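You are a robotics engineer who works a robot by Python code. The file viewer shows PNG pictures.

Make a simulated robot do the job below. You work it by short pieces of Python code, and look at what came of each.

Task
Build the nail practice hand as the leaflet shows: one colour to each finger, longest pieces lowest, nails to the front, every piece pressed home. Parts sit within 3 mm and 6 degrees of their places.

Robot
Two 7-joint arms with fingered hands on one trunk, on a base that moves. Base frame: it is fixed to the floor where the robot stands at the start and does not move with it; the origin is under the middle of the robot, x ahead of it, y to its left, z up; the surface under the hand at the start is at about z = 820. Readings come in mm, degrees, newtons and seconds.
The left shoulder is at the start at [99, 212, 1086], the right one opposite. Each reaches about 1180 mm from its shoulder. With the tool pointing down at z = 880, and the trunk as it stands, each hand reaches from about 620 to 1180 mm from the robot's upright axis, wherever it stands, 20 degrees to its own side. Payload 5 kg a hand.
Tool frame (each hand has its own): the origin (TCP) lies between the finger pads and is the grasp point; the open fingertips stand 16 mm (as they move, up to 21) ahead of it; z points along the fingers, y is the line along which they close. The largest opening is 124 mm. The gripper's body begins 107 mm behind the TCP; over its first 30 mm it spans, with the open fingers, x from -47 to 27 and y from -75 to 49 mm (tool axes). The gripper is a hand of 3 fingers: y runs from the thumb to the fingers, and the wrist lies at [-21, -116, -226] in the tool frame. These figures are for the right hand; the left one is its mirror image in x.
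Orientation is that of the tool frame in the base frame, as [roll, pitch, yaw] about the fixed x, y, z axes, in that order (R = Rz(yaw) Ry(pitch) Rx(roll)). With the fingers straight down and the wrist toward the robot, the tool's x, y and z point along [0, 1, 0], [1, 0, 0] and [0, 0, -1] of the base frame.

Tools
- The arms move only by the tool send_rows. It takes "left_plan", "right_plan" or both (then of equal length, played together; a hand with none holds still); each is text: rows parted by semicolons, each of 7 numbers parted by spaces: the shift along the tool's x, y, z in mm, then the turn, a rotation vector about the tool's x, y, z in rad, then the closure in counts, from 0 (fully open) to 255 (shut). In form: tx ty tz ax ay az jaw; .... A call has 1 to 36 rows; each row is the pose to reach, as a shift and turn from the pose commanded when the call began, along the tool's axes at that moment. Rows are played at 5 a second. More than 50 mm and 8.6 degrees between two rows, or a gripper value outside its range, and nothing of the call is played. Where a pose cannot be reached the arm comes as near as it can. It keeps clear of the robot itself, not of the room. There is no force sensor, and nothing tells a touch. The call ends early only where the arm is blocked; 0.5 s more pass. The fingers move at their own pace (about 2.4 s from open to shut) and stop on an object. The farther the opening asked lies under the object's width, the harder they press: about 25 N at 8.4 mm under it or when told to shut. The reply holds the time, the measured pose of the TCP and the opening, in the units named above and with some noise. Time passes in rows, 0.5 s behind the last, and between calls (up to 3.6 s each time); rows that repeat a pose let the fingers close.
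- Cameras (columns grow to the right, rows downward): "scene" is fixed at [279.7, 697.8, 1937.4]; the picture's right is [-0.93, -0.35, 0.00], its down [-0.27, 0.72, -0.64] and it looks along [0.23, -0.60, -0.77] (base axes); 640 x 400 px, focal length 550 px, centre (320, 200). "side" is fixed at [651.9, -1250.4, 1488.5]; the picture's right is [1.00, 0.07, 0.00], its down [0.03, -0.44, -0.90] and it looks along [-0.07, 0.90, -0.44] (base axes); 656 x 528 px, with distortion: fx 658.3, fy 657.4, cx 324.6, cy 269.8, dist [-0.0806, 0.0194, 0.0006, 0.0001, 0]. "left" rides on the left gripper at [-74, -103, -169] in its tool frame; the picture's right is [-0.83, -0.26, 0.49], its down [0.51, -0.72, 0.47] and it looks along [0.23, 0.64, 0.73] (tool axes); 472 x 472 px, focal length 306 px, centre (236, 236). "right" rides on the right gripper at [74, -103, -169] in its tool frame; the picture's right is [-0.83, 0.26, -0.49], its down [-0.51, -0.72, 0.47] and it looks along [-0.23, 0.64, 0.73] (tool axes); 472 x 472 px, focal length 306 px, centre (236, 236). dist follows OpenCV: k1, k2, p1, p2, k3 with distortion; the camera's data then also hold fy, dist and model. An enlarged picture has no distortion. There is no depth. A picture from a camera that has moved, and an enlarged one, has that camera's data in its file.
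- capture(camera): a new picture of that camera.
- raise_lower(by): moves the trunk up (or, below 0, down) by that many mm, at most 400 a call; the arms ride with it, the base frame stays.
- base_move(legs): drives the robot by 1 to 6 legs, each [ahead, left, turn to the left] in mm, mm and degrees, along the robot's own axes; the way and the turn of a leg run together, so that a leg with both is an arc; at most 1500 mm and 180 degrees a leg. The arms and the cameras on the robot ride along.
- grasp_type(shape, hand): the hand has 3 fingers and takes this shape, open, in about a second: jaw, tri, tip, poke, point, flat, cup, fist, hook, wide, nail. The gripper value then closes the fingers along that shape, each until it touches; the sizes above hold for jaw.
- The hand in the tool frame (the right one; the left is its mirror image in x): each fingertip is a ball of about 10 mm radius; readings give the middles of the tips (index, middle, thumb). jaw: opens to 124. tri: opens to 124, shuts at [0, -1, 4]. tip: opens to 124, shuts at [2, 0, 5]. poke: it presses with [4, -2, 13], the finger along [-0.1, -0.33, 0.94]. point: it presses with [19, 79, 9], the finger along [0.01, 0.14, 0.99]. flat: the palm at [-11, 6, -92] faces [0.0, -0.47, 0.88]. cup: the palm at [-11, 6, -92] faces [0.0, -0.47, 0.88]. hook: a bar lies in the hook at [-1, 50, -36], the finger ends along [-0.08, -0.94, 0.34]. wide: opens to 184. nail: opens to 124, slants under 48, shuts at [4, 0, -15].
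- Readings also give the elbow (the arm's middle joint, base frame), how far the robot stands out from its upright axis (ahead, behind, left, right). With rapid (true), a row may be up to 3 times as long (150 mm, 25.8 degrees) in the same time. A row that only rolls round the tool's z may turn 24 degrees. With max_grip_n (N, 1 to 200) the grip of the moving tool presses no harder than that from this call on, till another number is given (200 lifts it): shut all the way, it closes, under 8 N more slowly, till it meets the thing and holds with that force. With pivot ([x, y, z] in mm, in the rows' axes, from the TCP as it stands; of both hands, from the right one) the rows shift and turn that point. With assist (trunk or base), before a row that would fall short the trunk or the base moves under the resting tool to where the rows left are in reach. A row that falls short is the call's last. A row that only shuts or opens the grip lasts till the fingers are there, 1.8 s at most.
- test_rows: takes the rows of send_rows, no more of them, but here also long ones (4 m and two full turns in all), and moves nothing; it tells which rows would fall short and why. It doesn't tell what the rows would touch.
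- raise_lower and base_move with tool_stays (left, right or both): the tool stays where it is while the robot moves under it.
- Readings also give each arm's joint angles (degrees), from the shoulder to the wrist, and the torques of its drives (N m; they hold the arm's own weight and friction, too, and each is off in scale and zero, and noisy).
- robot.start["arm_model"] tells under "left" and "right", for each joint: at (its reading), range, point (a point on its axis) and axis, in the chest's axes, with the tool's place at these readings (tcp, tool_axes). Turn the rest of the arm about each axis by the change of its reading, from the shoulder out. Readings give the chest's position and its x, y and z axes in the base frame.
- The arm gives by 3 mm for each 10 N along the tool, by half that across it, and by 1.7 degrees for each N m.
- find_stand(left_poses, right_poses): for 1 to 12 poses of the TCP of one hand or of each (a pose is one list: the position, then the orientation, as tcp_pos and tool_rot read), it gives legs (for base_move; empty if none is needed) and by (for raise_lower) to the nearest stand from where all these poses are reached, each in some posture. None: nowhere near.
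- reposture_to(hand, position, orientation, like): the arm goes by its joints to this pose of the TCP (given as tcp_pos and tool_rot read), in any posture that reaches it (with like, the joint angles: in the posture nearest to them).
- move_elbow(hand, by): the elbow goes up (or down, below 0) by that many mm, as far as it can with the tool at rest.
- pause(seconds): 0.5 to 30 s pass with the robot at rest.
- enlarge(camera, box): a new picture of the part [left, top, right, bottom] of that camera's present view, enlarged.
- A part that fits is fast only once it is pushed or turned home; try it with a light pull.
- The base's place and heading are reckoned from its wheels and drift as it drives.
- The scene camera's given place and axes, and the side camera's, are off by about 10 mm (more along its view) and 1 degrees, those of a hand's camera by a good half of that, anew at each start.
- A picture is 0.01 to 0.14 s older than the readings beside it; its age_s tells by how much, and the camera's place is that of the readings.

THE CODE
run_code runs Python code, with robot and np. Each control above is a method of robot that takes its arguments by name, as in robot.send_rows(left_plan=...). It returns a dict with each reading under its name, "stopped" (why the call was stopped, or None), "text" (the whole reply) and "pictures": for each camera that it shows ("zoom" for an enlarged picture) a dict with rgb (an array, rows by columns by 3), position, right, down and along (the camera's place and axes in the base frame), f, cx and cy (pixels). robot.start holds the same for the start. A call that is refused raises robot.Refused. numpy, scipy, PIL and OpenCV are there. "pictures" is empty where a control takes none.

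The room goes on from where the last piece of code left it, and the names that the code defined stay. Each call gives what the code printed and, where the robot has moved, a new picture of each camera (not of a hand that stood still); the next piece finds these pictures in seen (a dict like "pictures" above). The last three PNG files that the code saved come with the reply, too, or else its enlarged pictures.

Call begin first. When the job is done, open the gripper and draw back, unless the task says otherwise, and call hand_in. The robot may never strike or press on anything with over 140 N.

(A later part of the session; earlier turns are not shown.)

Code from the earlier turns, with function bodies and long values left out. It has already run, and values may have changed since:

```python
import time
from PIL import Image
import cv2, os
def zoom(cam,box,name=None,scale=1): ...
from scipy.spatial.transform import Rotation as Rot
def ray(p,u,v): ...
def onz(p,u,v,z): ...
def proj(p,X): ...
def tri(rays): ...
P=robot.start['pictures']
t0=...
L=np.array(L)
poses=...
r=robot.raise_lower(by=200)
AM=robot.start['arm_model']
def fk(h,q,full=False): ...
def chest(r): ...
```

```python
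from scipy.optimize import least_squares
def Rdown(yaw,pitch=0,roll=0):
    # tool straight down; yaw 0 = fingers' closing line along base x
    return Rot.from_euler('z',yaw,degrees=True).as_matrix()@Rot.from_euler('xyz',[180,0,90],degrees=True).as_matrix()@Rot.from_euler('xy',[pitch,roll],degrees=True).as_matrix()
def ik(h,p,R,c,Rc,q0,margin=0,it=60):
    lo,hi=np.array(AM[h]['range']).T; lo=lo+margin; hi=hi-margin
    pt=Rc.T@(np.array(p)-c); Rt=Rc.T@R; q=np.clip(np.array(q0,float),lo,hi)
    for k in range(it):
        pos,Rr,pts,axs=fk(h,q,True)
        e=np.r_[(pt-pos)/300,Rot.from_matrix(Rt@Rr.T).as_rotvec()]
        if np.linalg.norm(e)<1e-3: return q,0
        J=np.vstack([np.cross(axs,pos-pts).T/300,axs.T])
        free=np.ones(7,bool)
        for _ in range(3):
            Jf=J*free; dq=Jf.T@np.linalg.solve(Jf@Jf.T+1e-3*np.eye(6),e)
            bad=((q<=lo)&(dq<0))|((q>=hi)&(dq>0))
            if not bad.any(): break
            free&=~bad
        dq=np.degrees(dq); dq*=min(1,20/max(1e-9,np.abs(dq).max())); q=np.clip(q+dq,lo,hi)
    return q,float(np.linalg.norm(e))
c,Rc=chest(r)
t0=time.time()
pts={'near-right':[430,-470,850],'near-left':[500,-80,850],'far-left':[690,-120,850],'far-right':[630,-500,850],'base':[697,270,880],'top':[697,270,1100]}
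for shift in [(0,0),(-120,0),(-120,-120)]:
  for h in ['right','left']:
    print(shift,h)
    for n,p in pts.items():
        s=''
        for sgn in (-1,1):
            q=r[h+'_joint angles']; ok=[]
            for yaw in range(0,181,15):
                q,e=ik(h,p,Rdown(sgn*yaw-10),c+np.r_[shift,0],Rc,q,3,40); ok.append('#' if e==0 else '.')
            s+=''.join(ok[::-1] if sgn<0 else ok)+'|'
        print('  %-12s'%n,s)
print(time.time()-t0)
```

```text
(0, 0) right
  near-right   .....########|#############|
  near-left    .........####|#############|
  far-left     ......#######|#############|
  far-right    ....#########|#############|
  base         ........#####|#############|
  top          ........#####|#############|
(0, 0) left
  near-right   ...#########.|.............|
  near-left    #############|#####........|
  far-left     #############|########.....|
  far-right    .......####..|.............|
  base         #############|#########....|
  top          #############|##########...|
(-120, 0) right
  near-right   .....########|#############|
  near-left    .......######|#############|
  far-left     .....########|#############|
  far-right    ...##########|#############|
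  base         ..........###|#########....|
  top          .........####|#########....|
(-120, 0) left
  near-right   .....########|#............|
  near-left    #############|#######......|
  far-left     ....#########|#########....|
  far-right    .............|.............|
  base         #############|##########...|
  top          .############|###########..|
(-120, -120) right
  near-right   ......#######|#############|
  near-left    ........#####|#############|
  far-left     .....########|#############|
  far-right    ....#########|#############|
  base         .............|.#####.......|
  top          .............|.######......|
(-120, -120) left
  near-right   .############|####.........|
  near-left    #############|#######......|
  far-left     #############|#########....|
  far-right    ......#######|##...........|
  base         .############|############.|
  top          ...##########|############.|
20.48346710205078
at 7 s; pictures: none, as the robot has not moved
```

```python
from scipy.spatial.transform import Slerp
S=r
def meas(h,s=None):
    s=s or S
    return np.array(s[h+'_tcp_pos'],float),Rot.from_euler('xyz',s[h+'_tool_rot'],degrees=True).as_matrix()
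CMD={h:meas(h) for h in ['left','right']}
JAW={'left':0,'right':0}
LOG=[]
def rows_for(h,poses,jaws):
    p0,R0=CMD[h]; out=[]
    for (p,R),j in zip(poses,jaws):
        t=R0.T@(p-p0); a=Rot.from_matrix(R0.T@R).as_rotvec()
        out.append('%.3f %.3f %.3f %.5f %.5f %.5f %.1f'%(*t,*a,j))
    return '; '.join(out)
def path(p0,R0,p1,R1,step=35,astep=6,ease=True):
    d=np.linalg.norm(p1-p0); rv=Rot.from_matrix(R0.T@R1).as_rotvec(); a=np.degrees(np.linalg.norm(rv))
    n=max(d/step,a/astep)
    if n<=1: ss=[1.0]
    elif not ease: n=int(np.ceil(n)); ss=np.arange(1,n+1)/n
    else:
        n=int(np.ceil(n))+2; w=np.ones(n); w[0]=w[-1]=0.35
        if n>4: w[1]=w[-2]=0.75
        ss=np.cumsum(w)/w.sum()
    return [(p0+(p1-p0)*s,R0@Rot.from_rotvec(rv*s).as_matrix()) for s in ss]
class Stop(Exception): pass
def play(h,poses,jaws=None,strict=True,**kw):
    global S
    if jaws is None: jaws=[JAW[h]]*len(poses)
    for i in range(0,len(poses),36):
        ps=poses[i:i+36]; js=jaws[i:i+36]
        S=robot.send_rows(**{h+'_plan':rows_for(h,ps,js)},**kw)
        CMD[h]=ps[-1]; JAW[h]=js[-1]; LOG.append({k:v for k,v in S.items() if k not in('pictures',)})
        if S['stopped']:
            print('STOPPED',S['stopped']); print(S['text']); CMD[h]=meas(h)
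            if strict: raise Stop(S['stopped'])
            break
    return S
def move(h,p=None,R=None,step=35,astep=6,hold=0,ease=True,**kw):
    p0,R0=CMD[h]; p=p0 if p is None else np.array(p,float); R=R0 if R is None else R
    ps=path(p0,R0,p,R,step,astep,ease); ps+= [ps[-1]]*hold
    return play(h,ps,**kw)
def rel(h,d,**kw): return move(h,CMD[h][0]+np.array(d,float),**kw)
def jaw(h,j,n=1,**kw): return play(h,[CMD[h]]*n,[j]*n,**kw)
def err(h):
    p,R=meas(h); return p-CMD[h][0],np.degrees(Rot.from_matrix(R@CMD[h][1].T).as_rotvec())
def st(h):
    e,a=err(h); print(h,'at',meas(h)[0],S[h+'_tool_rot'],'err',e,a,'w',S[h+'_grip_width'],'tips',S[h+'_fingertips'],'q',S[h+'_joint angles'],'chest',S['chest position'])
def shape(h,s):
    global S
    S=robot.grasp_type(shape=s,hand=h); JAW[h]=0
move('left',[680,480,1150],Rdown(-20)); st('left')
move('right',[560,-330,1120],Rdown(0)); st('right')
for sh in ['jaw','tri','nail','tip']:
    shape('right',sh); print(sh)
    for j in [100,150,180,210,230,255]:
        jaw('right',j,2); print('  ',j,S['right_grip_width'],S['right_fingertips'])
```

```text
left at [ 677.5  480.  1151.1] [179.9, 0.1, 70.4] err [-2.5  0.   1.1] [-0.13 -0.06  0.4 ] w 123.7 tips [[-9.8, 71.2, 4.3], [16.8, 71.0, 5.3], [0.5, -72.4, 2.0]] q [77.6, 77.6, -37.7, 105.0, 84.9, -71.6, 3.9] chest [42.4, 0.6, 1292.3]
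right at [ 559.7 -329.5 1121. ] [179.6, 0.0, 90.4] err [-0.3  0.5  1. ] [ 0.  -0.4  0.4] w 124.0 tips [[10.1, 70.6, 4.1], [-15.7, 71.8, 4.9], [0.3, -71.4, 2.3]] q [64.8, 76.9, -28.9, 136.0, 63.8, -83.4, 51.0] chest [40.2, -0.6, 1295.9]
jaw
   100 75.8 [[8.4, 46.9, 4.9], [-14.6, 47.1, 5.5], [0.4, -48.6, 3.6]]
   150 51.7 [[8.4, 34.3, 5.5], [-15.4, 34.6, 4.8], [-0.5, -35.3, 3.8]]
   180 34.6 [[8.0, 26.5, 4.8], [-15.0, 28.2, 4.8], [0.3, -29.1, 3.9]]
   210 22.7 [[6.7, 18.0, 4.2], [-14.8, 22.3, 3.7], [1.7, -17.8, 2.9]]
   230 10.5 [[8.1, 15.8, 4.6], [-15.4, 16.2, 4.0], [-0.1, -16.1, 4.2]]
   255 0.0 [[8.0, 6.7, 5.4], [-16.0, 2.8, 3.8], [-0.8, -4.0, 2.7]]
tri
   100 76.1 [[12.5, 46.8, 4.5], [-12.9, 47.1, 4.2], [0.5, -48.3, 4.0]]
   150 51.3 [[12.6, 34.1, 4.8], [-11.7, 34.7, 3.5], [-0.4, -37.6, 4.1]]
   180 36.1 [[11.8, 28.2, 5.3], [-11.8, 28.2, 4.3], [0.1, -29.2, 3.0]]
   210 23.3 [[12.2, 20.0, 5.3], [-12.2, 20.2, 4.5], [0.1, -20.7, 3.8]]
   230 10.5 [[12.3, 15.4, 5.1], [-13.2, 16.0, 4.0], [-0.1, -17.1, 3.4]]
   255 0.0 [[13.0, 3.8, 5.1], [-12.6, 5.3, 2.9], [-0.5, -3.3, 2.0]]
nail
   100 75.7 [[-0.4, 46.4, 5.2], [-12.4, -4.4, -57.4], [0.3, -48.9, 3.9]]
   150 51.4 [[2.6, 34.9, -11.4], [-12.4, -4.4, -57.4], [1.8, -35.8, -12.8]]
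   180 37.6 [[3.5, 27.9, -14.8], [-13.3, -4.0, -55.6], [1.5, -29.6, -16.0]]
   210 21.9 [[4.1, 20.0, -14.0], [-12.6, -3.7, -57.0], [2.1, -22.4, -16.8]]
   230 11.5 [[4.5, 16.0, -13.9], [-12.6, -3.7, -57.0], [3.0, -17.7, -17.5]]
   255 0.0 [[7.4, 4.8, -15.3], [-13.2, -5.1, -60.9], [2.6, -8.7, -16.9]]
tip
   100 74.6 [[0.5, 47.4, 4.6], [-12.0, -4.8, -57.0], [-0.4, -48.3, 3.7]]
   150 50.3 [[-0.1, 35.5, 4.9], [-13.6, -3.8, -57.2], [-0.4, -35.7, 3.6]]
   180 34.2 [[0.5, 27.9, 4.5], [-11.5, -3.9, -57.7], [0.0, -29.4, 3.6]]
   210 20.5 [[3.6, 17.5, 3.7], [-12.6, -5.4, -57.7], [0.5, -18.7, 3.0]]
   230 9.5 [[3.0, 15.5, 4.5], [-12.3, -3.6, -58.8], [-0.3, -15.0, 2.6]]
   255 0.0 [[4.8, 6.4, 5.1], [-13.2, -5.2, -62.0], [-1.2, -5.8, 2.7]]
at 51 s; pictures: scene, right, left, side
```

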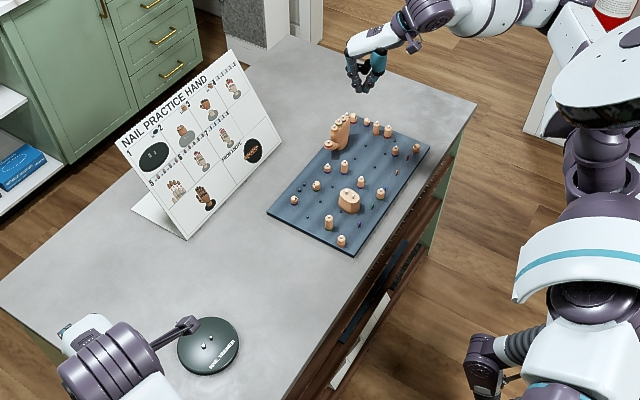

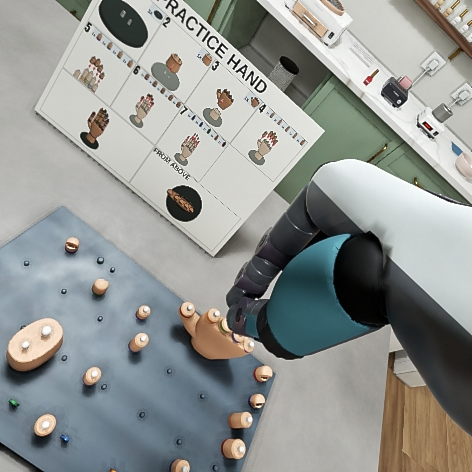

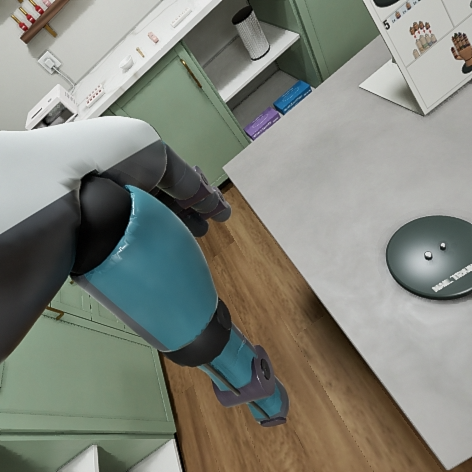

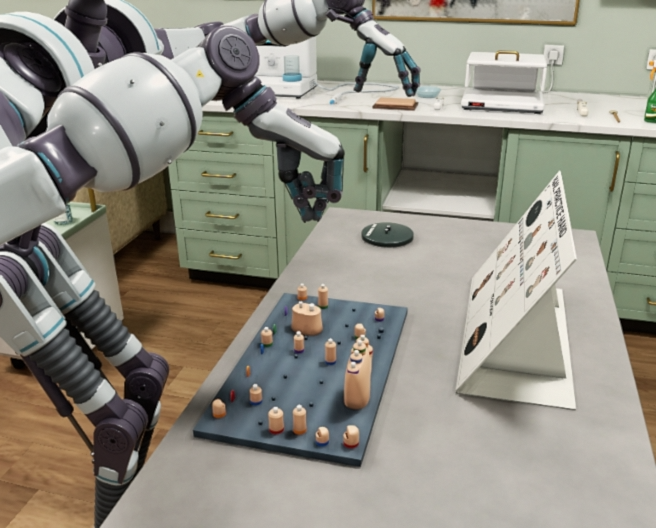

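```python
p=zoom('side',[255,130,365,230],'a.png',1.5)
p=zoom('right',[190,250,310,370],'b.png',2)
jaw('right',205,2); st('right')
p=zoom('side',[255,130,365,230],'c.png',1.5)
```

```text
right at [ 560.  -329.5 1121.1] [179.6, 0.0, 90.4] err [0.  0.5 1.1] [ 0.  -0.4  0.4] w 21.3 tips [[1.7, 21.9, 5.8], [-14.1, -4.2, -57.2], [0.1, -23.3, 4.0]] q [64.8, 76.9, -28.8, 136.0, 63.8, -83.4, 51.0] chest [40.4, -0.6, 1295.8]
at 53 s; pictures: scene, right, side, a.png, b.png, c.png
```

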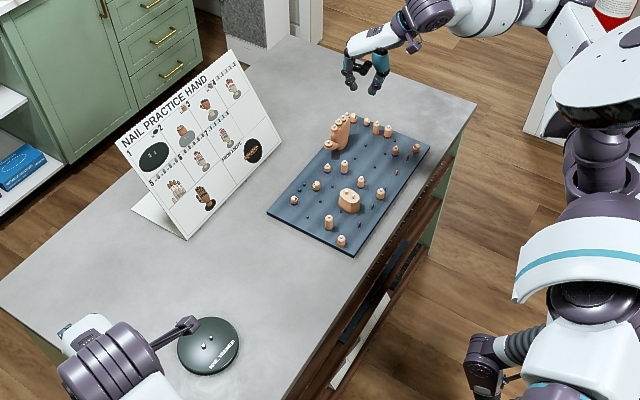

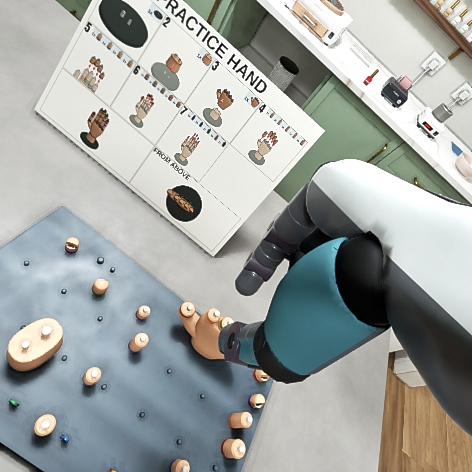

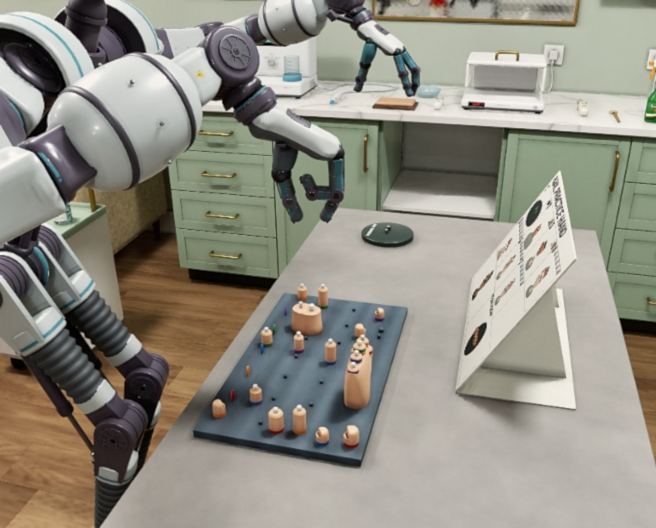

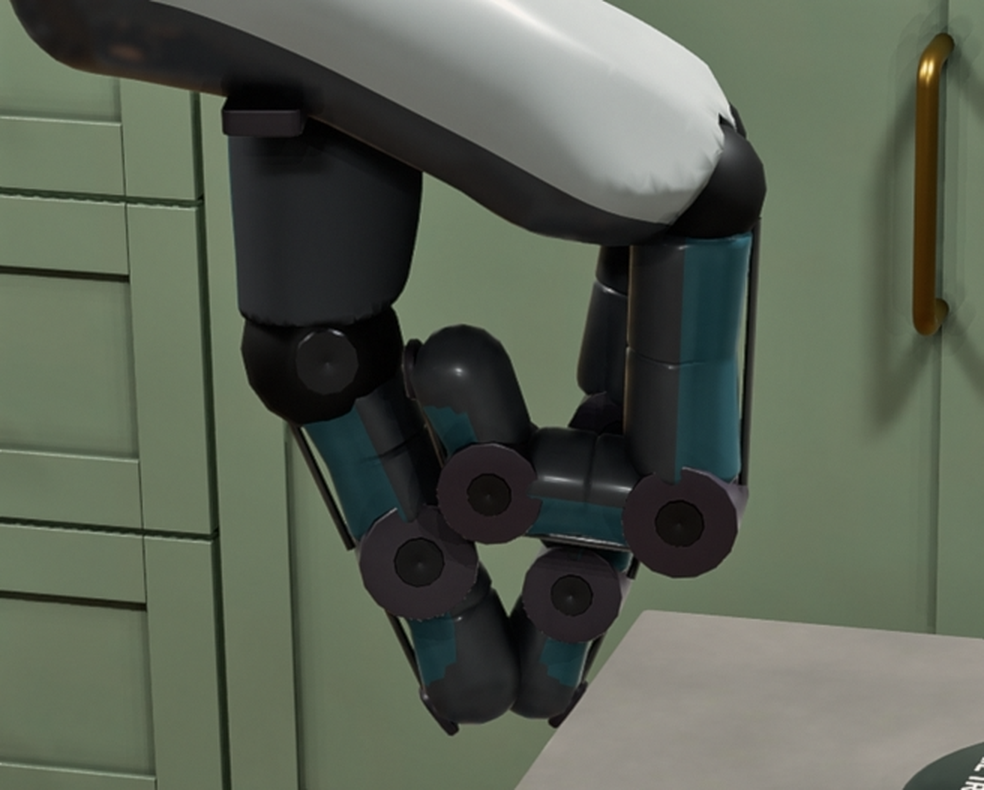

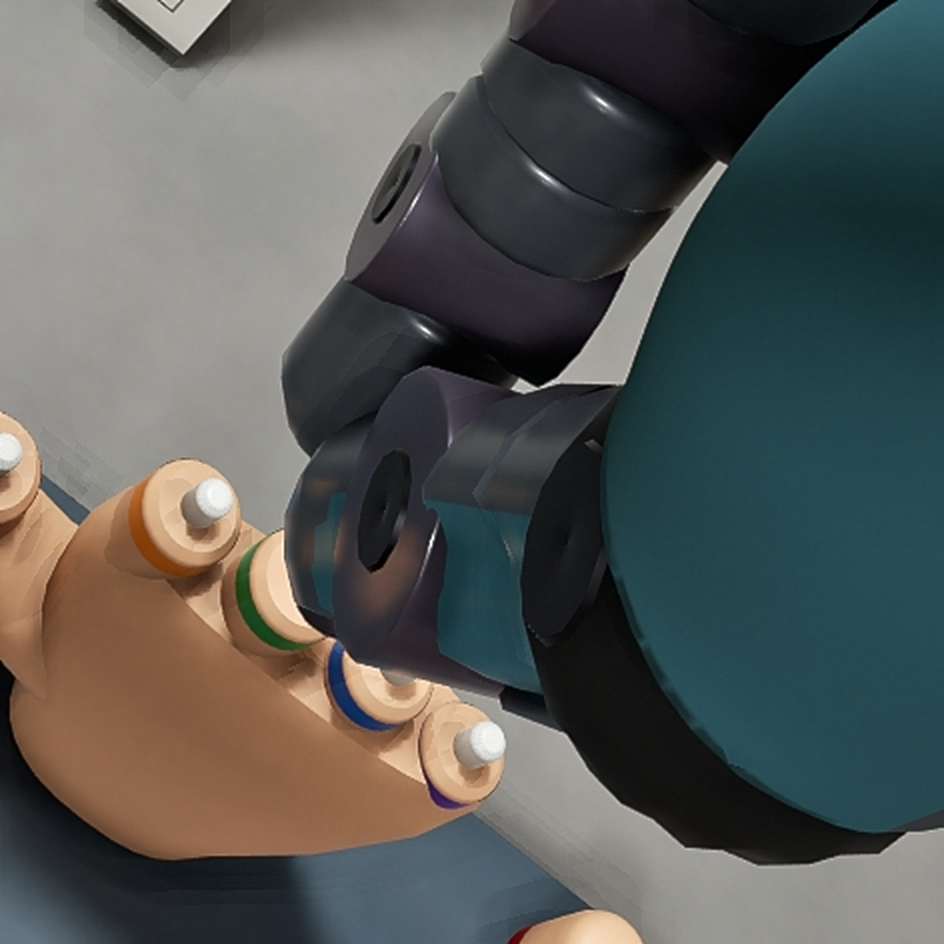

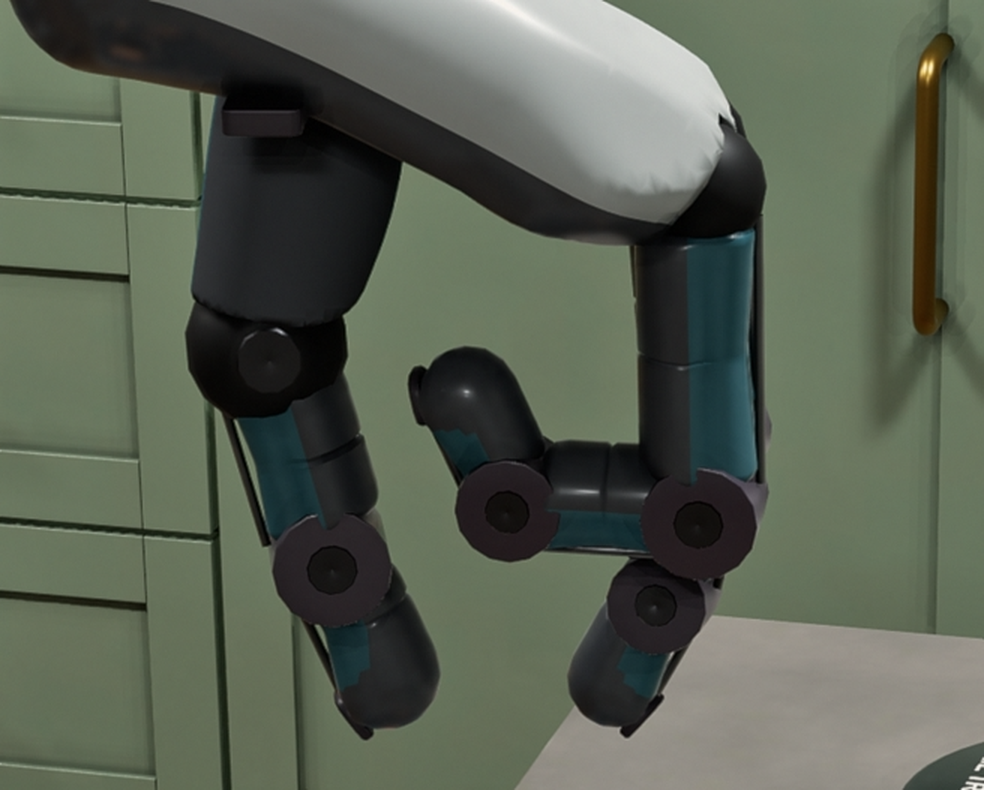

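```python
jaw('right',150,2)
move('right',[600,-440,1150],Rdown(0,0,0),hold=1); st('right')
def cap(cam): return robot.capture(camera=cam)['pictures'][cam]
pA=cap('right')
zA=zoom('right',[0,190,282,472],'a.png',2)
move('right',[560,-300,1150],Rdown(0,-15,0),hold=1); st('right')
pB=cap('right')
zB=zoom('right',[0,130,342,472],'b.png',2)
```

```text
right at [ 602.3 -440.  1151.3] [179.6, -0.1, 90.4] err [2.3 0.  1.3] [ 0.1 -0.4  0.4] w 45.3 tips [[0.2, 35.7, 4.8], [-14.1, -4.2, -57.2], [0.2, -35.9, 3.9]] q [62.1, 85.5, -25.4, 123.2, 73.2, -73.1, 36.5] chest [40.3, -0.7, 1295.8]
right at [ 562.7 -302.1 1152. ] [165.3, -0.4, 90.0] err [ 2.7 -2.1  2. ] [0.4 0.3 0. ] w 45.3 tips [[0.2, 35.7, 4.8], [-14.1, -4.2, -57.2], [0.2, -35.9, 3.9]] q [61.0, 78.9, -25.9, 143.6, 51.1, -77.1, 59.7] chest [40.5, -0.7, 1295.8]
at 62 s; pictures: scene, right, side, a.png, b.png
```

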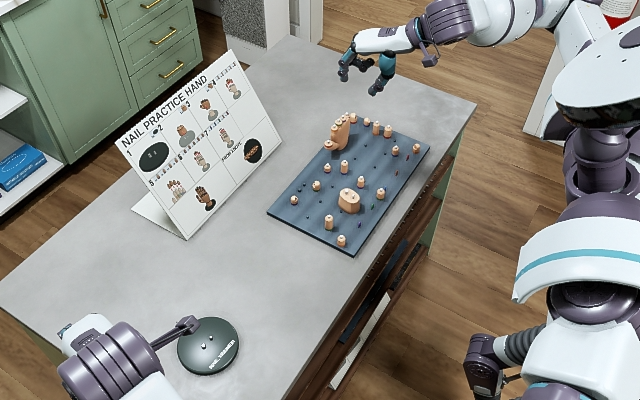

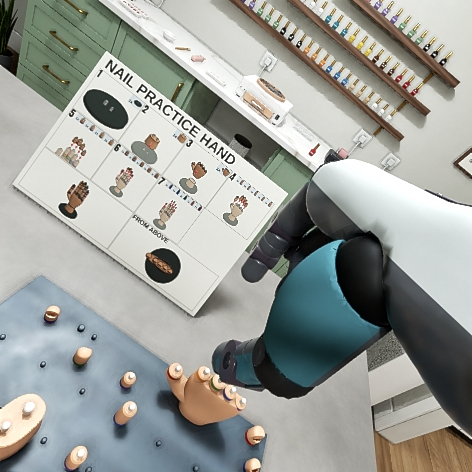

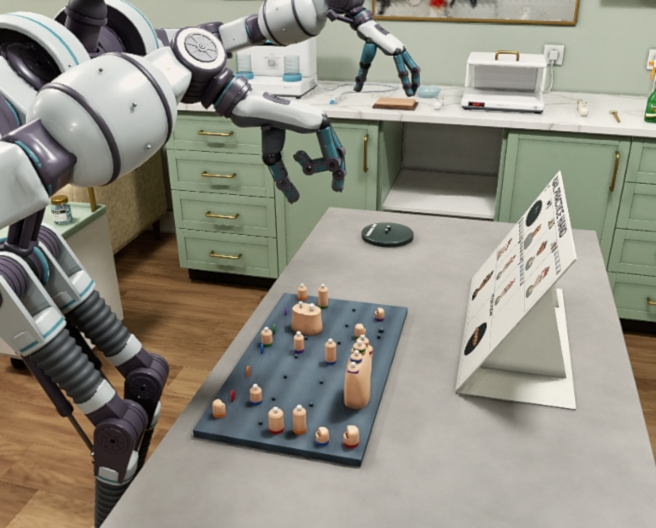

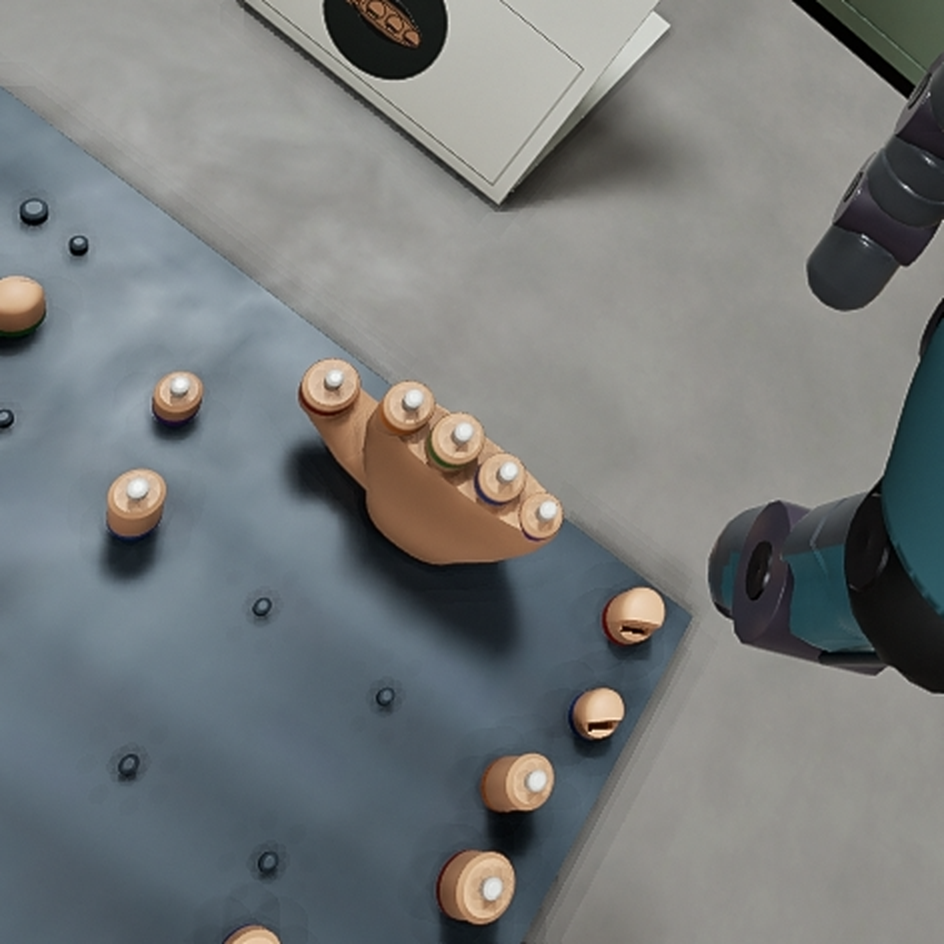

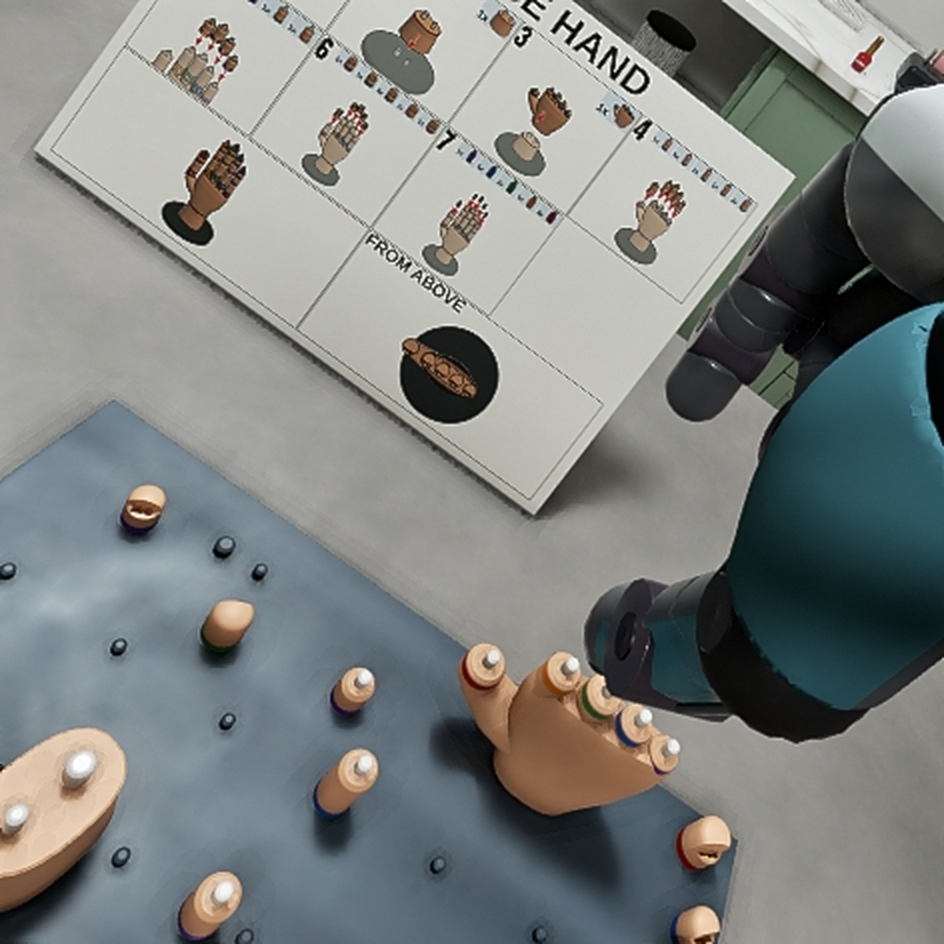

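```python
zs=zoom('scene',[260,100,440,265],'a.png',2)
zd=zoom('side',[180,270,420,480])
print(zs['rgb'].shape,zd['rgb'].shape)
A={'pT':(335,380),'pI':(413,400),'pR':(508,471),'pP':(547,511),'purple2':(180,385),'blue1':(137,489)}
B={'pT':(491,658),'pI':(570,666),'pR':(644,718),'pP':(671,747),'purple2':(365,679),'blue1':(365,765)}
for k in A: print(k,tri([ray(zA,A[k][0]/2,A[k][1]/2),ray(zB,B[k][0]/2,B[k][1]/2)]))
```

```text
(400, 640, 3) (527, 656, 3)
pT (array([ 649.17, -354.7 ,  885.62]), [1.1498321023150875, 1.149832102315087])
pI (array([ 642.75, -384.07,  920.68]), [0.7675958626815088, 0.7675958626814338])
pR (array([ 634.2 , -428.69,  921.53]), [0.5214972441758621, 0.5214972441761957])
pP (array([ 629.93, -450.24,  914.59]), [1.010736703222872, 1.010736703222776])
purple2 (array([ 631.03, -304.13,  852.18]), [0.455149067668887, 0.45514906766882907])
blue1 (array([ 586.74, -316.48,  871.13]), [0.6058800832549811, 0.6058800832551924])
at 62 s; pictures: a.png
```

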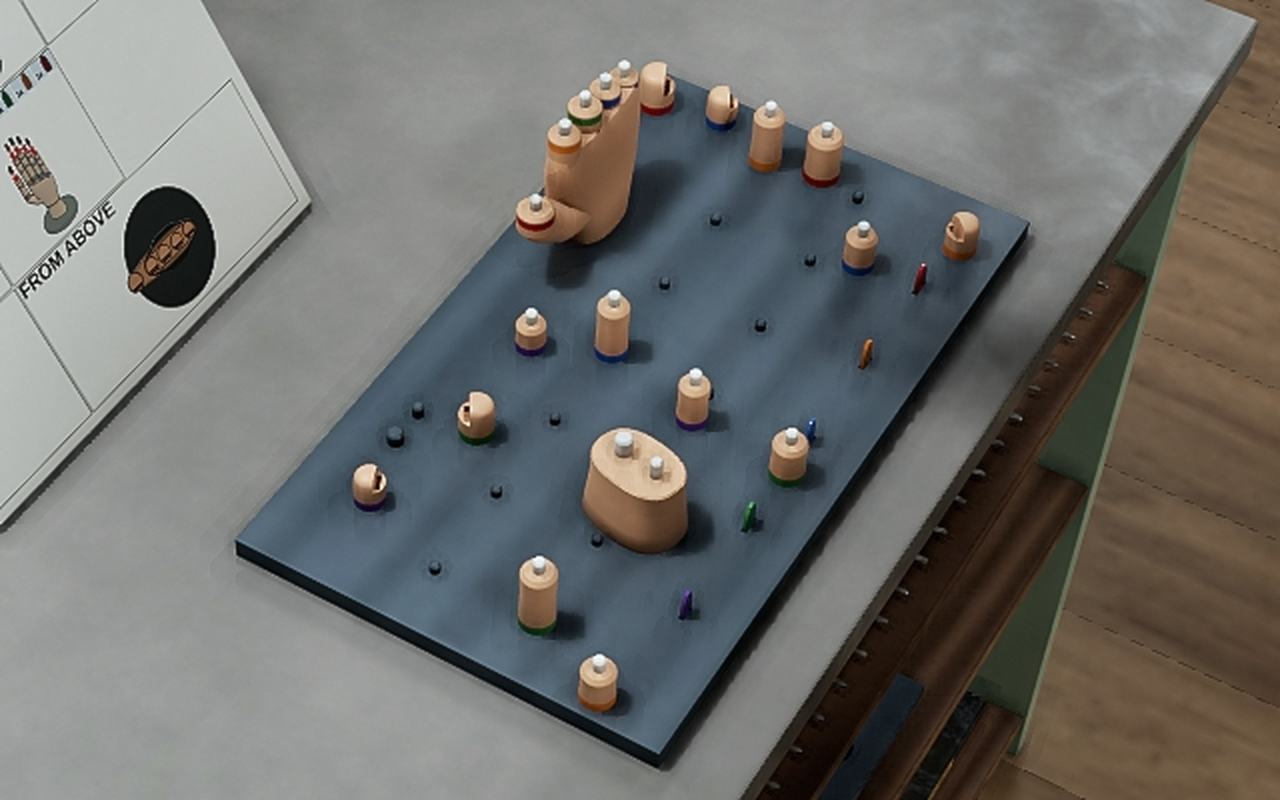

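```python
sc={'pT':(535,201,886),'pI':(564,126,921),'pM':(585,98,925),'pR':(605,80,921),'pP':(624,67,914),'orange1':(770,107,870),'red1':(827,129,865),'blue2':(863,228,856),'purple2':(531,316,852),'blue1':(614,297,871),'purple1':(695,376,862),'green2':(791,435,858),'wB':(624,442,882),'wS':(656,465,882),'green1':(539,563,875),'orange2':(599,662,855),
 'red3':(656,85,845),'blue3':(722,105,843),'orange3':(961,233,843),'green3':(477,415,843),'purple3':(369,485,842),'redN':(920,277,840),'orangeN':(867,353,840),'blueN':(811,432,840),'greenN':(749,516,840),'purpleN':(686,604,840)}
M={k:onz(zs,u/2,v/2,z) for k,(u,v,z) in sc.items()}
off=np.mean([tri([ray(zA,A[k][0]/2,A[k][1]/2),ray(zB,B[k][0]/2,B[k][1]/2)])[0]-M[k] for k in A],0); print(off)
for k in M: M[k]=M[k]+off*[1,1,0]; print(k,M[k])
def zoomat(cam,base,X,half=40):
    u,v=proj(base,X); H,W=base['rgb'].shape[:2]
    hw=half*W/H
    l=int(np.clip(round(u-hw),0,W-2*hw)); t=int(np.clip(round(v-half),0,H-2*half))
    return zoom(cam,[l,t,l+2*hw,t+2*half])
def sheet(ims,name,cols=4,size=None):
    ims=[Image.fromarray(i) if not isinstance(i,Image.Image) else i for i in ims]
    if size: ims=[i.resize((size,int(size*i.height/i.width)),Image.LANCZOS) for i in ims]
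    w=max(i.width for i in ims); h=max(i.height for i in ims); rows=(len(ims)+cols-1)//cols
    o=Image.new('RGB',(w*min(cols,len(ims)),h*rows))
    for n,i in enumerate(ims): o.paste(i,(w*(n%cols),h*(n//cols)))
    o.save(name)
def findpeg(z,X,rad=3,tol=8):
    im=cv2.GaussianBlur(z['rgb'],(0,0),1).astype(float); mx=im.max(2); mn=im.min(2)
    m=((mx-mn)/(mx+1)<0.17)&(mx>120)
    m=cv2.morphologyEx(m.astype(np.uint8),cv2.MORPH_OPEN,np.ones((3,3)))
    n,lab,stt,cen=cv2.connectedComponentsWithStats(m)
    uv=proj(z,X); s=z['f']/((X-z['position'])@z['along']); best=None
    for i in range(1,n):
        a=stt[i,4]/(np.pi*(rad*s)**2); d=np.linalg.norm(cen[i]+.5-uv)/s
        if 0.7<a<2.6 and d<tol and (best is None or d<best[1]): best=(i,d,a)
    if best is None: return None
    cs,_=cv2.findContours((lab==best[0]).astype(np.uint8),cv2.RETR_EXTERNAL,cv2.CHAIN_APPROX_NONE)
    hull=cv2.convexHull(cs[0]); mo=cv2.moments(hull)
    if cv2.contourArea(cs[0])/mo['m00']<0.9: return None
    return np.array([mo['m10']/mo['m00']+.5,mo['m01']/mo['m00']+.5]),hull,best[2]
PEGS=['pT','pI','pM','pR','pP','orange1','red1','blue2','purple2','blue1','purple1','green2','wB','wS','green1','orange2']
OBS=[]
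def survey(cam,names,show=None,tol=8,store=None):
    base=cap(cam); ims=[]; got=[]
    for k in names:
        u,v=proj(base,M[k])
        if not(12<u<460 and 12<v<460) or (M[k]-base['position'])@base['along']<50: continue
        z=zoomat(cam,base,M[k]); f=findpeg(z,M[k],5 if k=='wB' else 3.3,tol)
        im=z['rgb'].copy()
        if f is not None:
            cv2.polylines(im,[f[1]],True,(0,255,0),1); got.append(k)
            (OBS if store is None else store).append(dict(cam=cam,k=k,uv=f[0],z={a:b for a,b in z.items() if a!='rgb'},view=S['time_s'],area=f[2]))
        uu,vv=np.clip(proj(z,M[k]),100,372).astype(int); im=im[vv-100:vv+100,uu-100:uu+100].copy()
        cv2.putText(im,k,(5,15),0,0.5,(255,255,0),1); ims.append(im)
    if show and ims: sheet(ims,show,6)
    return got
move('right',[560,-380,1040],Rdown(0,0,0),hold=2); st('right')
t0=time.time(); print(survey('right',PEGS,'a.png')); print(time.time()-t0)
```

```text
[  5.23 -30.99   0.12]
pT [ 649.19 -356.47  886.  ]
pI [ 642.65 -384.48  921.  ]
pM [ 638.04 -406.3   925.  ]
pR [ 633.87 -428.89  921.  ]
pP [ 629.74 -450.86  914.  ]
orange1 [ 552.22 -496.03  870.  ]
red1 [ 516.41 -495.04  865.  ]
blue2 [ 475.61 -431.78  856.  ]
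purple2 [ 631.2  -302.35  852.  ]
blue1 [ 587.18 -315.28  871.  ]
purple1 [ 528.98 -282.99  862.  ]
green2 [ 468.56 -264.19  858.  ]
wB [ 544.73 -207.84  882.  ]
wS [ 524.06 -198.83  882.  ]
green1 [ 560.34 -121.75  875.  ]
orange2 [515.63 -88.05 855.  ]
red3 [ 629.36 -517.57  845.  ]
blue3 [ 586.75 -516.82  843.  ]
orange3 [ 423.57 -461.22  843.  ]
green3 [ 635.85 -230.06  843.  ]
purple3 [ 672.32 -163.77  842.  ]
redN [ 437.01 -421.17  840.  ]
orangeN [ 449.37 -353.1   840.  ]
blueN [ 462.05 -285.67  840.  ]
greenN [ 476.06 -217.13  840.  ]
purpleN [ 489.04 -149.41  840.  ]
right at [ 562.5 -382.9 1040.5] [179.8, -0.4, 90.2] err [ 2.5 -2.9  0.5] [ 0.4 -0.2  0.2] w 45.3 tips [[0.2, 35.7, 4.8], [-14.1, -4.2, -57.2], [0.2, -35.9, 3.9]] q [50.7, 87.3, -30.3, 133.1, 59.2, -64.2, 50.7] chest [40.3, -0.5, 1295.8]
['pT', 'orange1', 'red1', 'blue2', 'blue1', 'purple1']
9.055790185928345
at 64 s; pictures: scene, right, side, a.png
```

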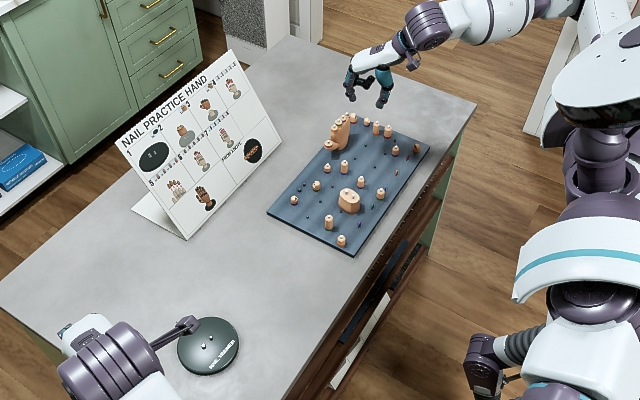

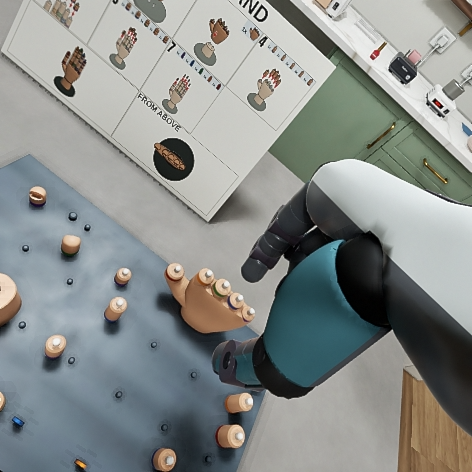

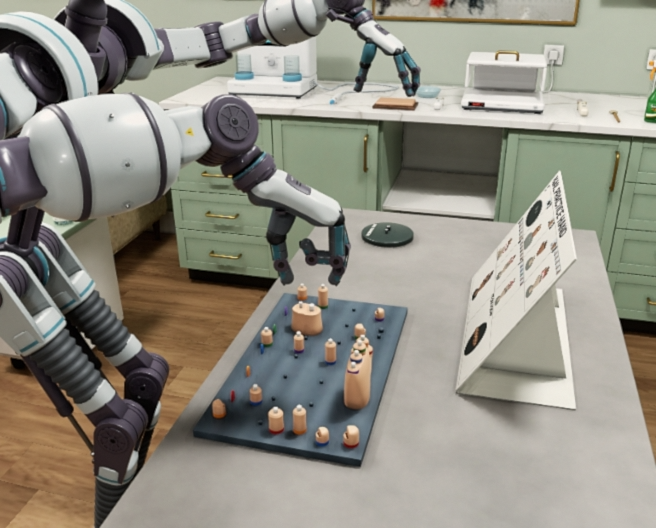

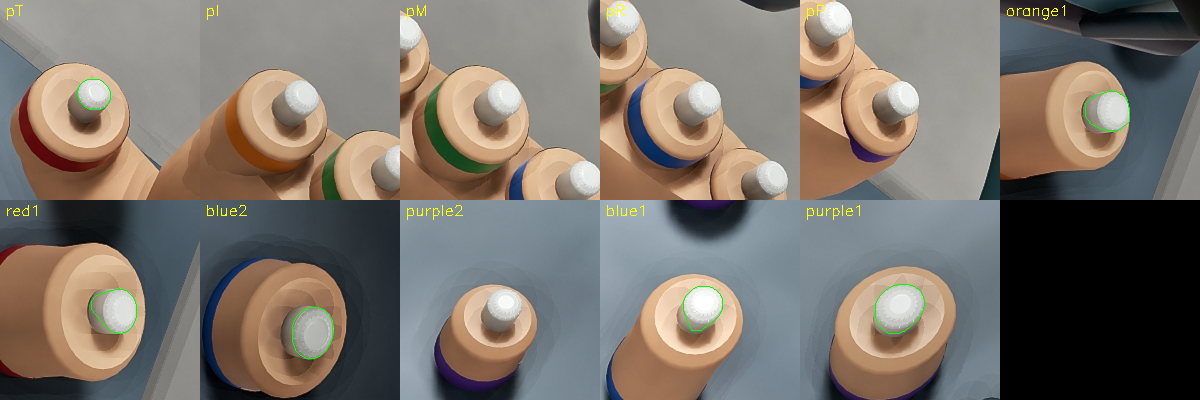

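```python
PR=r['pictures']
TR=tri([ray(P['right'],305,114),ray(PR['right'],243,186),ray(pB,288,194)]); print(TR)
TL=tri([ray(P['left'],195,38),ray(PR['left'],262,149),ray(PR['right'],79,45),ray(pB,108,51)]); print(TL)
BL=tri([ray(P['left'],293,236),ray(PR['left'],329,282),ray(PR['right'],15,167),ray(pB,13,186)]); print(BL)
BR=tri([ray(P['right'],196,245),ray(PR['right'],164,281),ray(pB,193,316)]); print(BR)
LC=np.array([TL[0],TR[0],BR[0],BL[0]])
CAL=[]
def calshot(cam):
    base=cap(cam); uv=proj(base,LC); l,t=np.clip(uv.min(0),0,472); rr,b=np.clip(uv.max(0),0,472)
    sz=max(rr-l,b-t); n=2 if sz>200 else 1; s=int(sz/n)+4; zs_=[]
    for i in range(n):
        for j in range(n):
            x0=int(min(l+i*sz/n,472-s)); y0=int(min(t+j*sz/n,472-s))
            zs_.append(zoom(cam,[x0,y0,x0+s,y0+s]))
    CAL.append(dict(cam=cam,base=base,tiles=zs_,S={k:v for k,v in S.items() if k!='pictures'},cmd=CMD[cam]))
    return base['rgb']
ims=[]
for p,a in [([600,-330,1050],(0,0,0)),([660,-250,1030],(-10,-20,0)),([640,-150,1100],(-35,-10,0)),([560,-100,1020],(-40,-20,-20)),([660,-200,1150],(-10,5,20)),([600,-400,1150],(20,-5,-20)),([640,-430,1020],(35,-25,20)),([520,-450,1020],(0,-25,0)),([680,-300,1120],(10,-15,25)),([600,-300,1100],(-15,-20,-30))]:
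    move('right',p,Rdown(*a),hold=3); print(err('right'),S['chest position']); ims.append(calshot('right'))
sheet(ims,'a.png',4,320)
```

```text
Traceback (most recent call last):
  File "code15", line 3, in <module>
    TR=tri([ray(P['right'],305,114),ray(PR['right'],243,186),ray(pB,288,194)]); print(TR)
                                        ~~^^^^^^^^^
KeyError: 'right'
at 64 s; pictures: none, as the robot has not moved
```

```python
pC=seen['right']
TR=tri([ray(P['right'],305,114),ray(pC,334,71),ray(pB,288,194)]); print(TR)
TL=tri([ray(P['left'],195,38),ray(pB,108,51)]); print(TL)
BL=tri([ray(P['left'],293,236),ray(pC,1,51),ray(pB,13,186)]); print(BL)
BR=tri([ray(P['right'],196,245),ray(pC,208,221),ray(pB,193,316)]); print(BR)
LC=np.array([TL[0],TR[0],BR[0],BL[0]])
CAL=[]
def calshot(cam):
    base=cap(cam); uv=proj(base,LC); l,t=np.clip(uv.min(0),0,472); rr,b=np.clip(uv.max(0),0,472)
    sz=max(rr-l,b-t); n=2 if sz>200 else 1; s=int(sz/n)+4; zs_=[]
    for i in range(n):
        for j in range(n):
            x0=int(min(l+i*sz/n,472-s)); y0=int(min(t+j*sz/n,472-s))
            zs_.append(zoom(cam,[x0,y0,x0+s,y0+s]))
    CAL.append(dict(cam=cam,base=base,tiles=zs_,S={k:v for k,v in S.items() if k!='pictures'},cmd=CMD[cam]))
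    return base['rgb']
ims=[]
for p,a in [([600,-330,1050],(0,0,0)),([660,-250,1030],(-10,-20,0)),([640,-150,1100],(-35,-10,0)),([580,-100,1020],(-30,-20,-20)),([660,-200,1150],(-10,5,20)),([600,-400,1150],(20,-5,-20)),([640,-430,1020],(35,-25,20)),([560,-450,1020],(0,-25,0)),([680,-300,1120],(10,-15,25)),([600,-300,1100],(-15,-20,-30))]:
    move('right',p,Rdown(*a),hold=3); print(err('right'),S['chest position']); ims.append(calshot('right'))
sheet(ims,'a.png',4,320)
```

```text
(array([ 968.38, -409.38, 1066.6 ]), [1.2376858269882298, 1.263454244246253, 1.7533998017007335])
(array([1016.82,    2.78, 1088.54]), [5.32540018795063, 5.325400187950267])
(array([883.52,  37.93, 814.49]), [5.269607352898647, 2.7942069183118083, 3.239839970538859])
(array([ 802.72, -375.59,  812.67]), [1.7227243166305013, 0.738128713182477, 1.0231753385713056])
(array([ 2.6, -3.6,  1.1]), array([ 0.3, -0.2,  0.2])) [41.6, -0.7, 1292.0]
(array([ 1.5, -2.7,  1.3]), array([0.21, 0.06, 0.4 ])) [41.5, -0.7, 1292.0]
(array([ 0.7, -3.3,  1.3]), array([ 0.22, -0.03,  0.2 ])) [41.6, -0.3, 1291.6]
(array([ 2.3, -2.9,  1.5]), array([0.09, 0.16, 0.23])) [42.5, -0.4, 1292.0]
(array([ 2. , -2.6,  2.6]), array([ 0.07, -0.2 ,  0.23])) [40.6, -0.2, 1292.1]
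(array([ 2.4, -2.2,  0.9]), array([0.31, 0.01, 0.13])) [41.0, -0.7, 1291.9]
(array([ 3. , -2. ,  1.1]), array([0.22, 0.04, 0.17])) [40.7, -0.7, 1291.9]
(array([ 1.2, -3. ,  0.4]), array([0.2, 0.2, 0.3])) [40.7, -0.8, 1291.9]
(array([ 2. , -2. ,  2.5]), array([ 0.28,  0.14, -0.06])) [40.3, 1.2, 1294.8]
(array([ 2. , -2. ,  0.5]), array([ 0.05, -0.19,  0.1 ])) [41.6, 0.2, 1293.0]
at 89 s; pictures: scene, right, side, a.png
```

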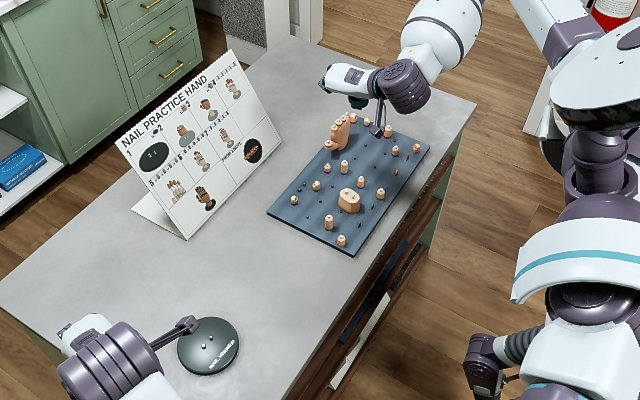

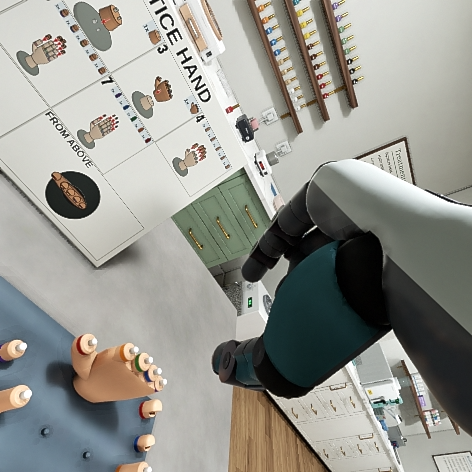

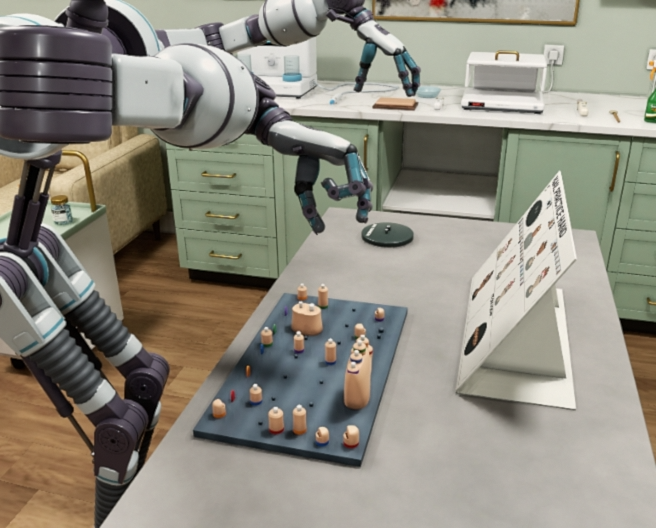

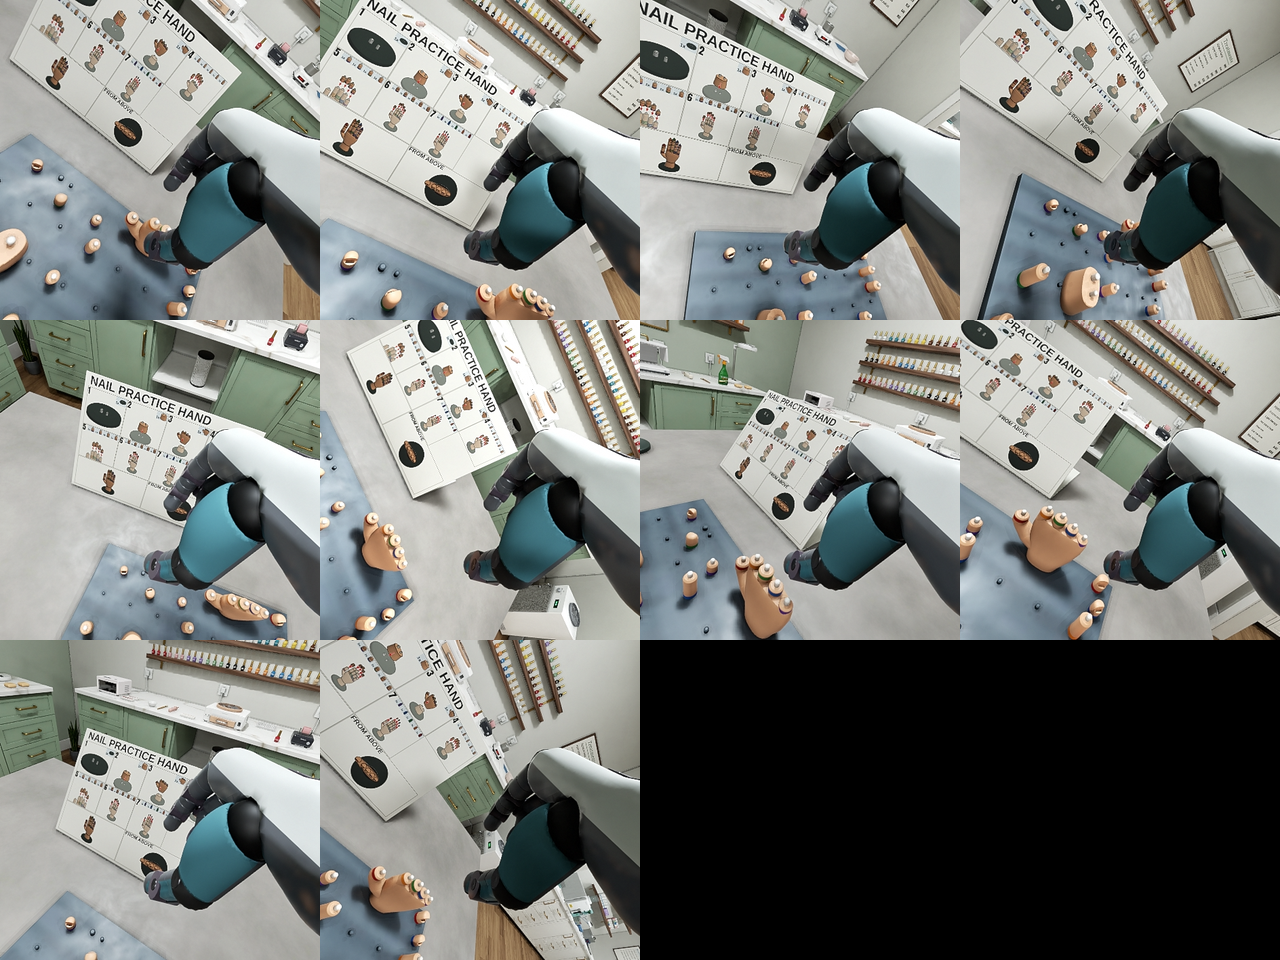

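```python
def resync(h,cals):
    # true command = T * my command (constant rigid offset)
    Rs=[meas(h,c_['S'])[1]@c_['cmd'][1].T for c_ in cals]
    Rm=Rot.from_matrix(Rs).mean().as_matrix()
    t=np.mean([meas(h,c_['S'])[0]-Rm@c_['cmd'][0] for c_ in cals],0)
    print('res',np.array([meas(h,c_['S'])[0]-Rm@c_['cmd'][0]-t for c_ in cals]).std(0),np.degrees(Rot.from_matrix(Rm).as_rotvec()))
    CMD[h]=(Rm@CMD[h][0]+t,Rm@CMD[h][1])
resync('right',CAL)
move('right',[560,-520,1150],Rdown(10),hold=1); st('right')
shape('left','fist')
ims=[]
for p,a in [([680,100,1080],(-10,0,0)),([700,20,1030],(-10,-20,0)),([660,-80,1100],(10,-10,0)),([620,-100,1020],(15,-20,20)),([700,0,1150],(-15,0,-20)),([680,150,1150],(-40,-5,20)),([720,150,1020],(-55,-25,-20)),([640,150,1020],(-20,-25,0)),([720,50,1120],(-30,-15,-25)),([650,50,1100],(-5,-20,30))]:
    move('left',p,Rdown(*a),hold=3); print(err('left'),S['chest position']); ims.append(calshot('left'))
sheet(ims,'a.png',4,320)
resync('left',CAL[10:])
```

```text
res [0.64 0.59 0.61] [ 0.2  -0.    0.19]
right at [ 561.5 -519.9 1150.2] [179.9, -0.3, 99.9] err [1.5 0.1 0.2] [ 0.31 -0.05 -0.1 ] w 45.4 tips [[0.2, 35.7, 4.8], [-14.1, -4.2, -57.2], [0.2, -35.9, 3.9]] q [141.8, 97.4, -103.8, 118.7, 86.2, -68.2, 12.8] chest [43.3, 0.0, 1290.5]
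(array([-0.3, -1. ,  2.5]), array([-0.21, -0.06, -0.2 ])) [42.7, 1.3, 1291.5]
(array([0.1, 0.9, 1.9]), array([ 0. , -0. ,  0.1])) [42.6, 1.3, 1291.9]
(array([0.3, 0.4, 2.1]), array([-0.06, -0.21,  0.3 ])) [41.8, -0.4, 1294.1]
(array([0. , 0. , 0.1]), array([-0.14, -0.23,  0.13])) [41.5, -0.3, 1294.4]
(array([ 0.1, -0. ,  1.4]), array([-0.03, -0.48,  0.17])) [40.4, -1.1, 1294.2]
(array([-0.8, -0.6,  2.1]), array([-0.2 , -0.08,  0.13])) [41.7, -0.1, 1292.6]
(array([0.3, 0.6, 3.1]), array([ 0.04, -0.22,  0.03])) [41.4, -0.1, 1292.6]
(array([0.9, 0.3, 0.8]), array([-0.14, -0.38,  0.2 ])) [41.6, -0.0, 1292.6]
(array([-0.5, -0.3,  2.5]), array([-0.01, -0.41,  0.37])) [41.2, 1.4, 1291.2]
(array([-0.2, -0.3,  2.9]), array([-0.34, -0.49, -0.2 ])) [40.2, 0.5, 1290.9]
res [0.37 0.6  0.89] [-0.11 -0.26  0.1 ]
at 119 s; pictures: scene, right, left, side, a.png
```

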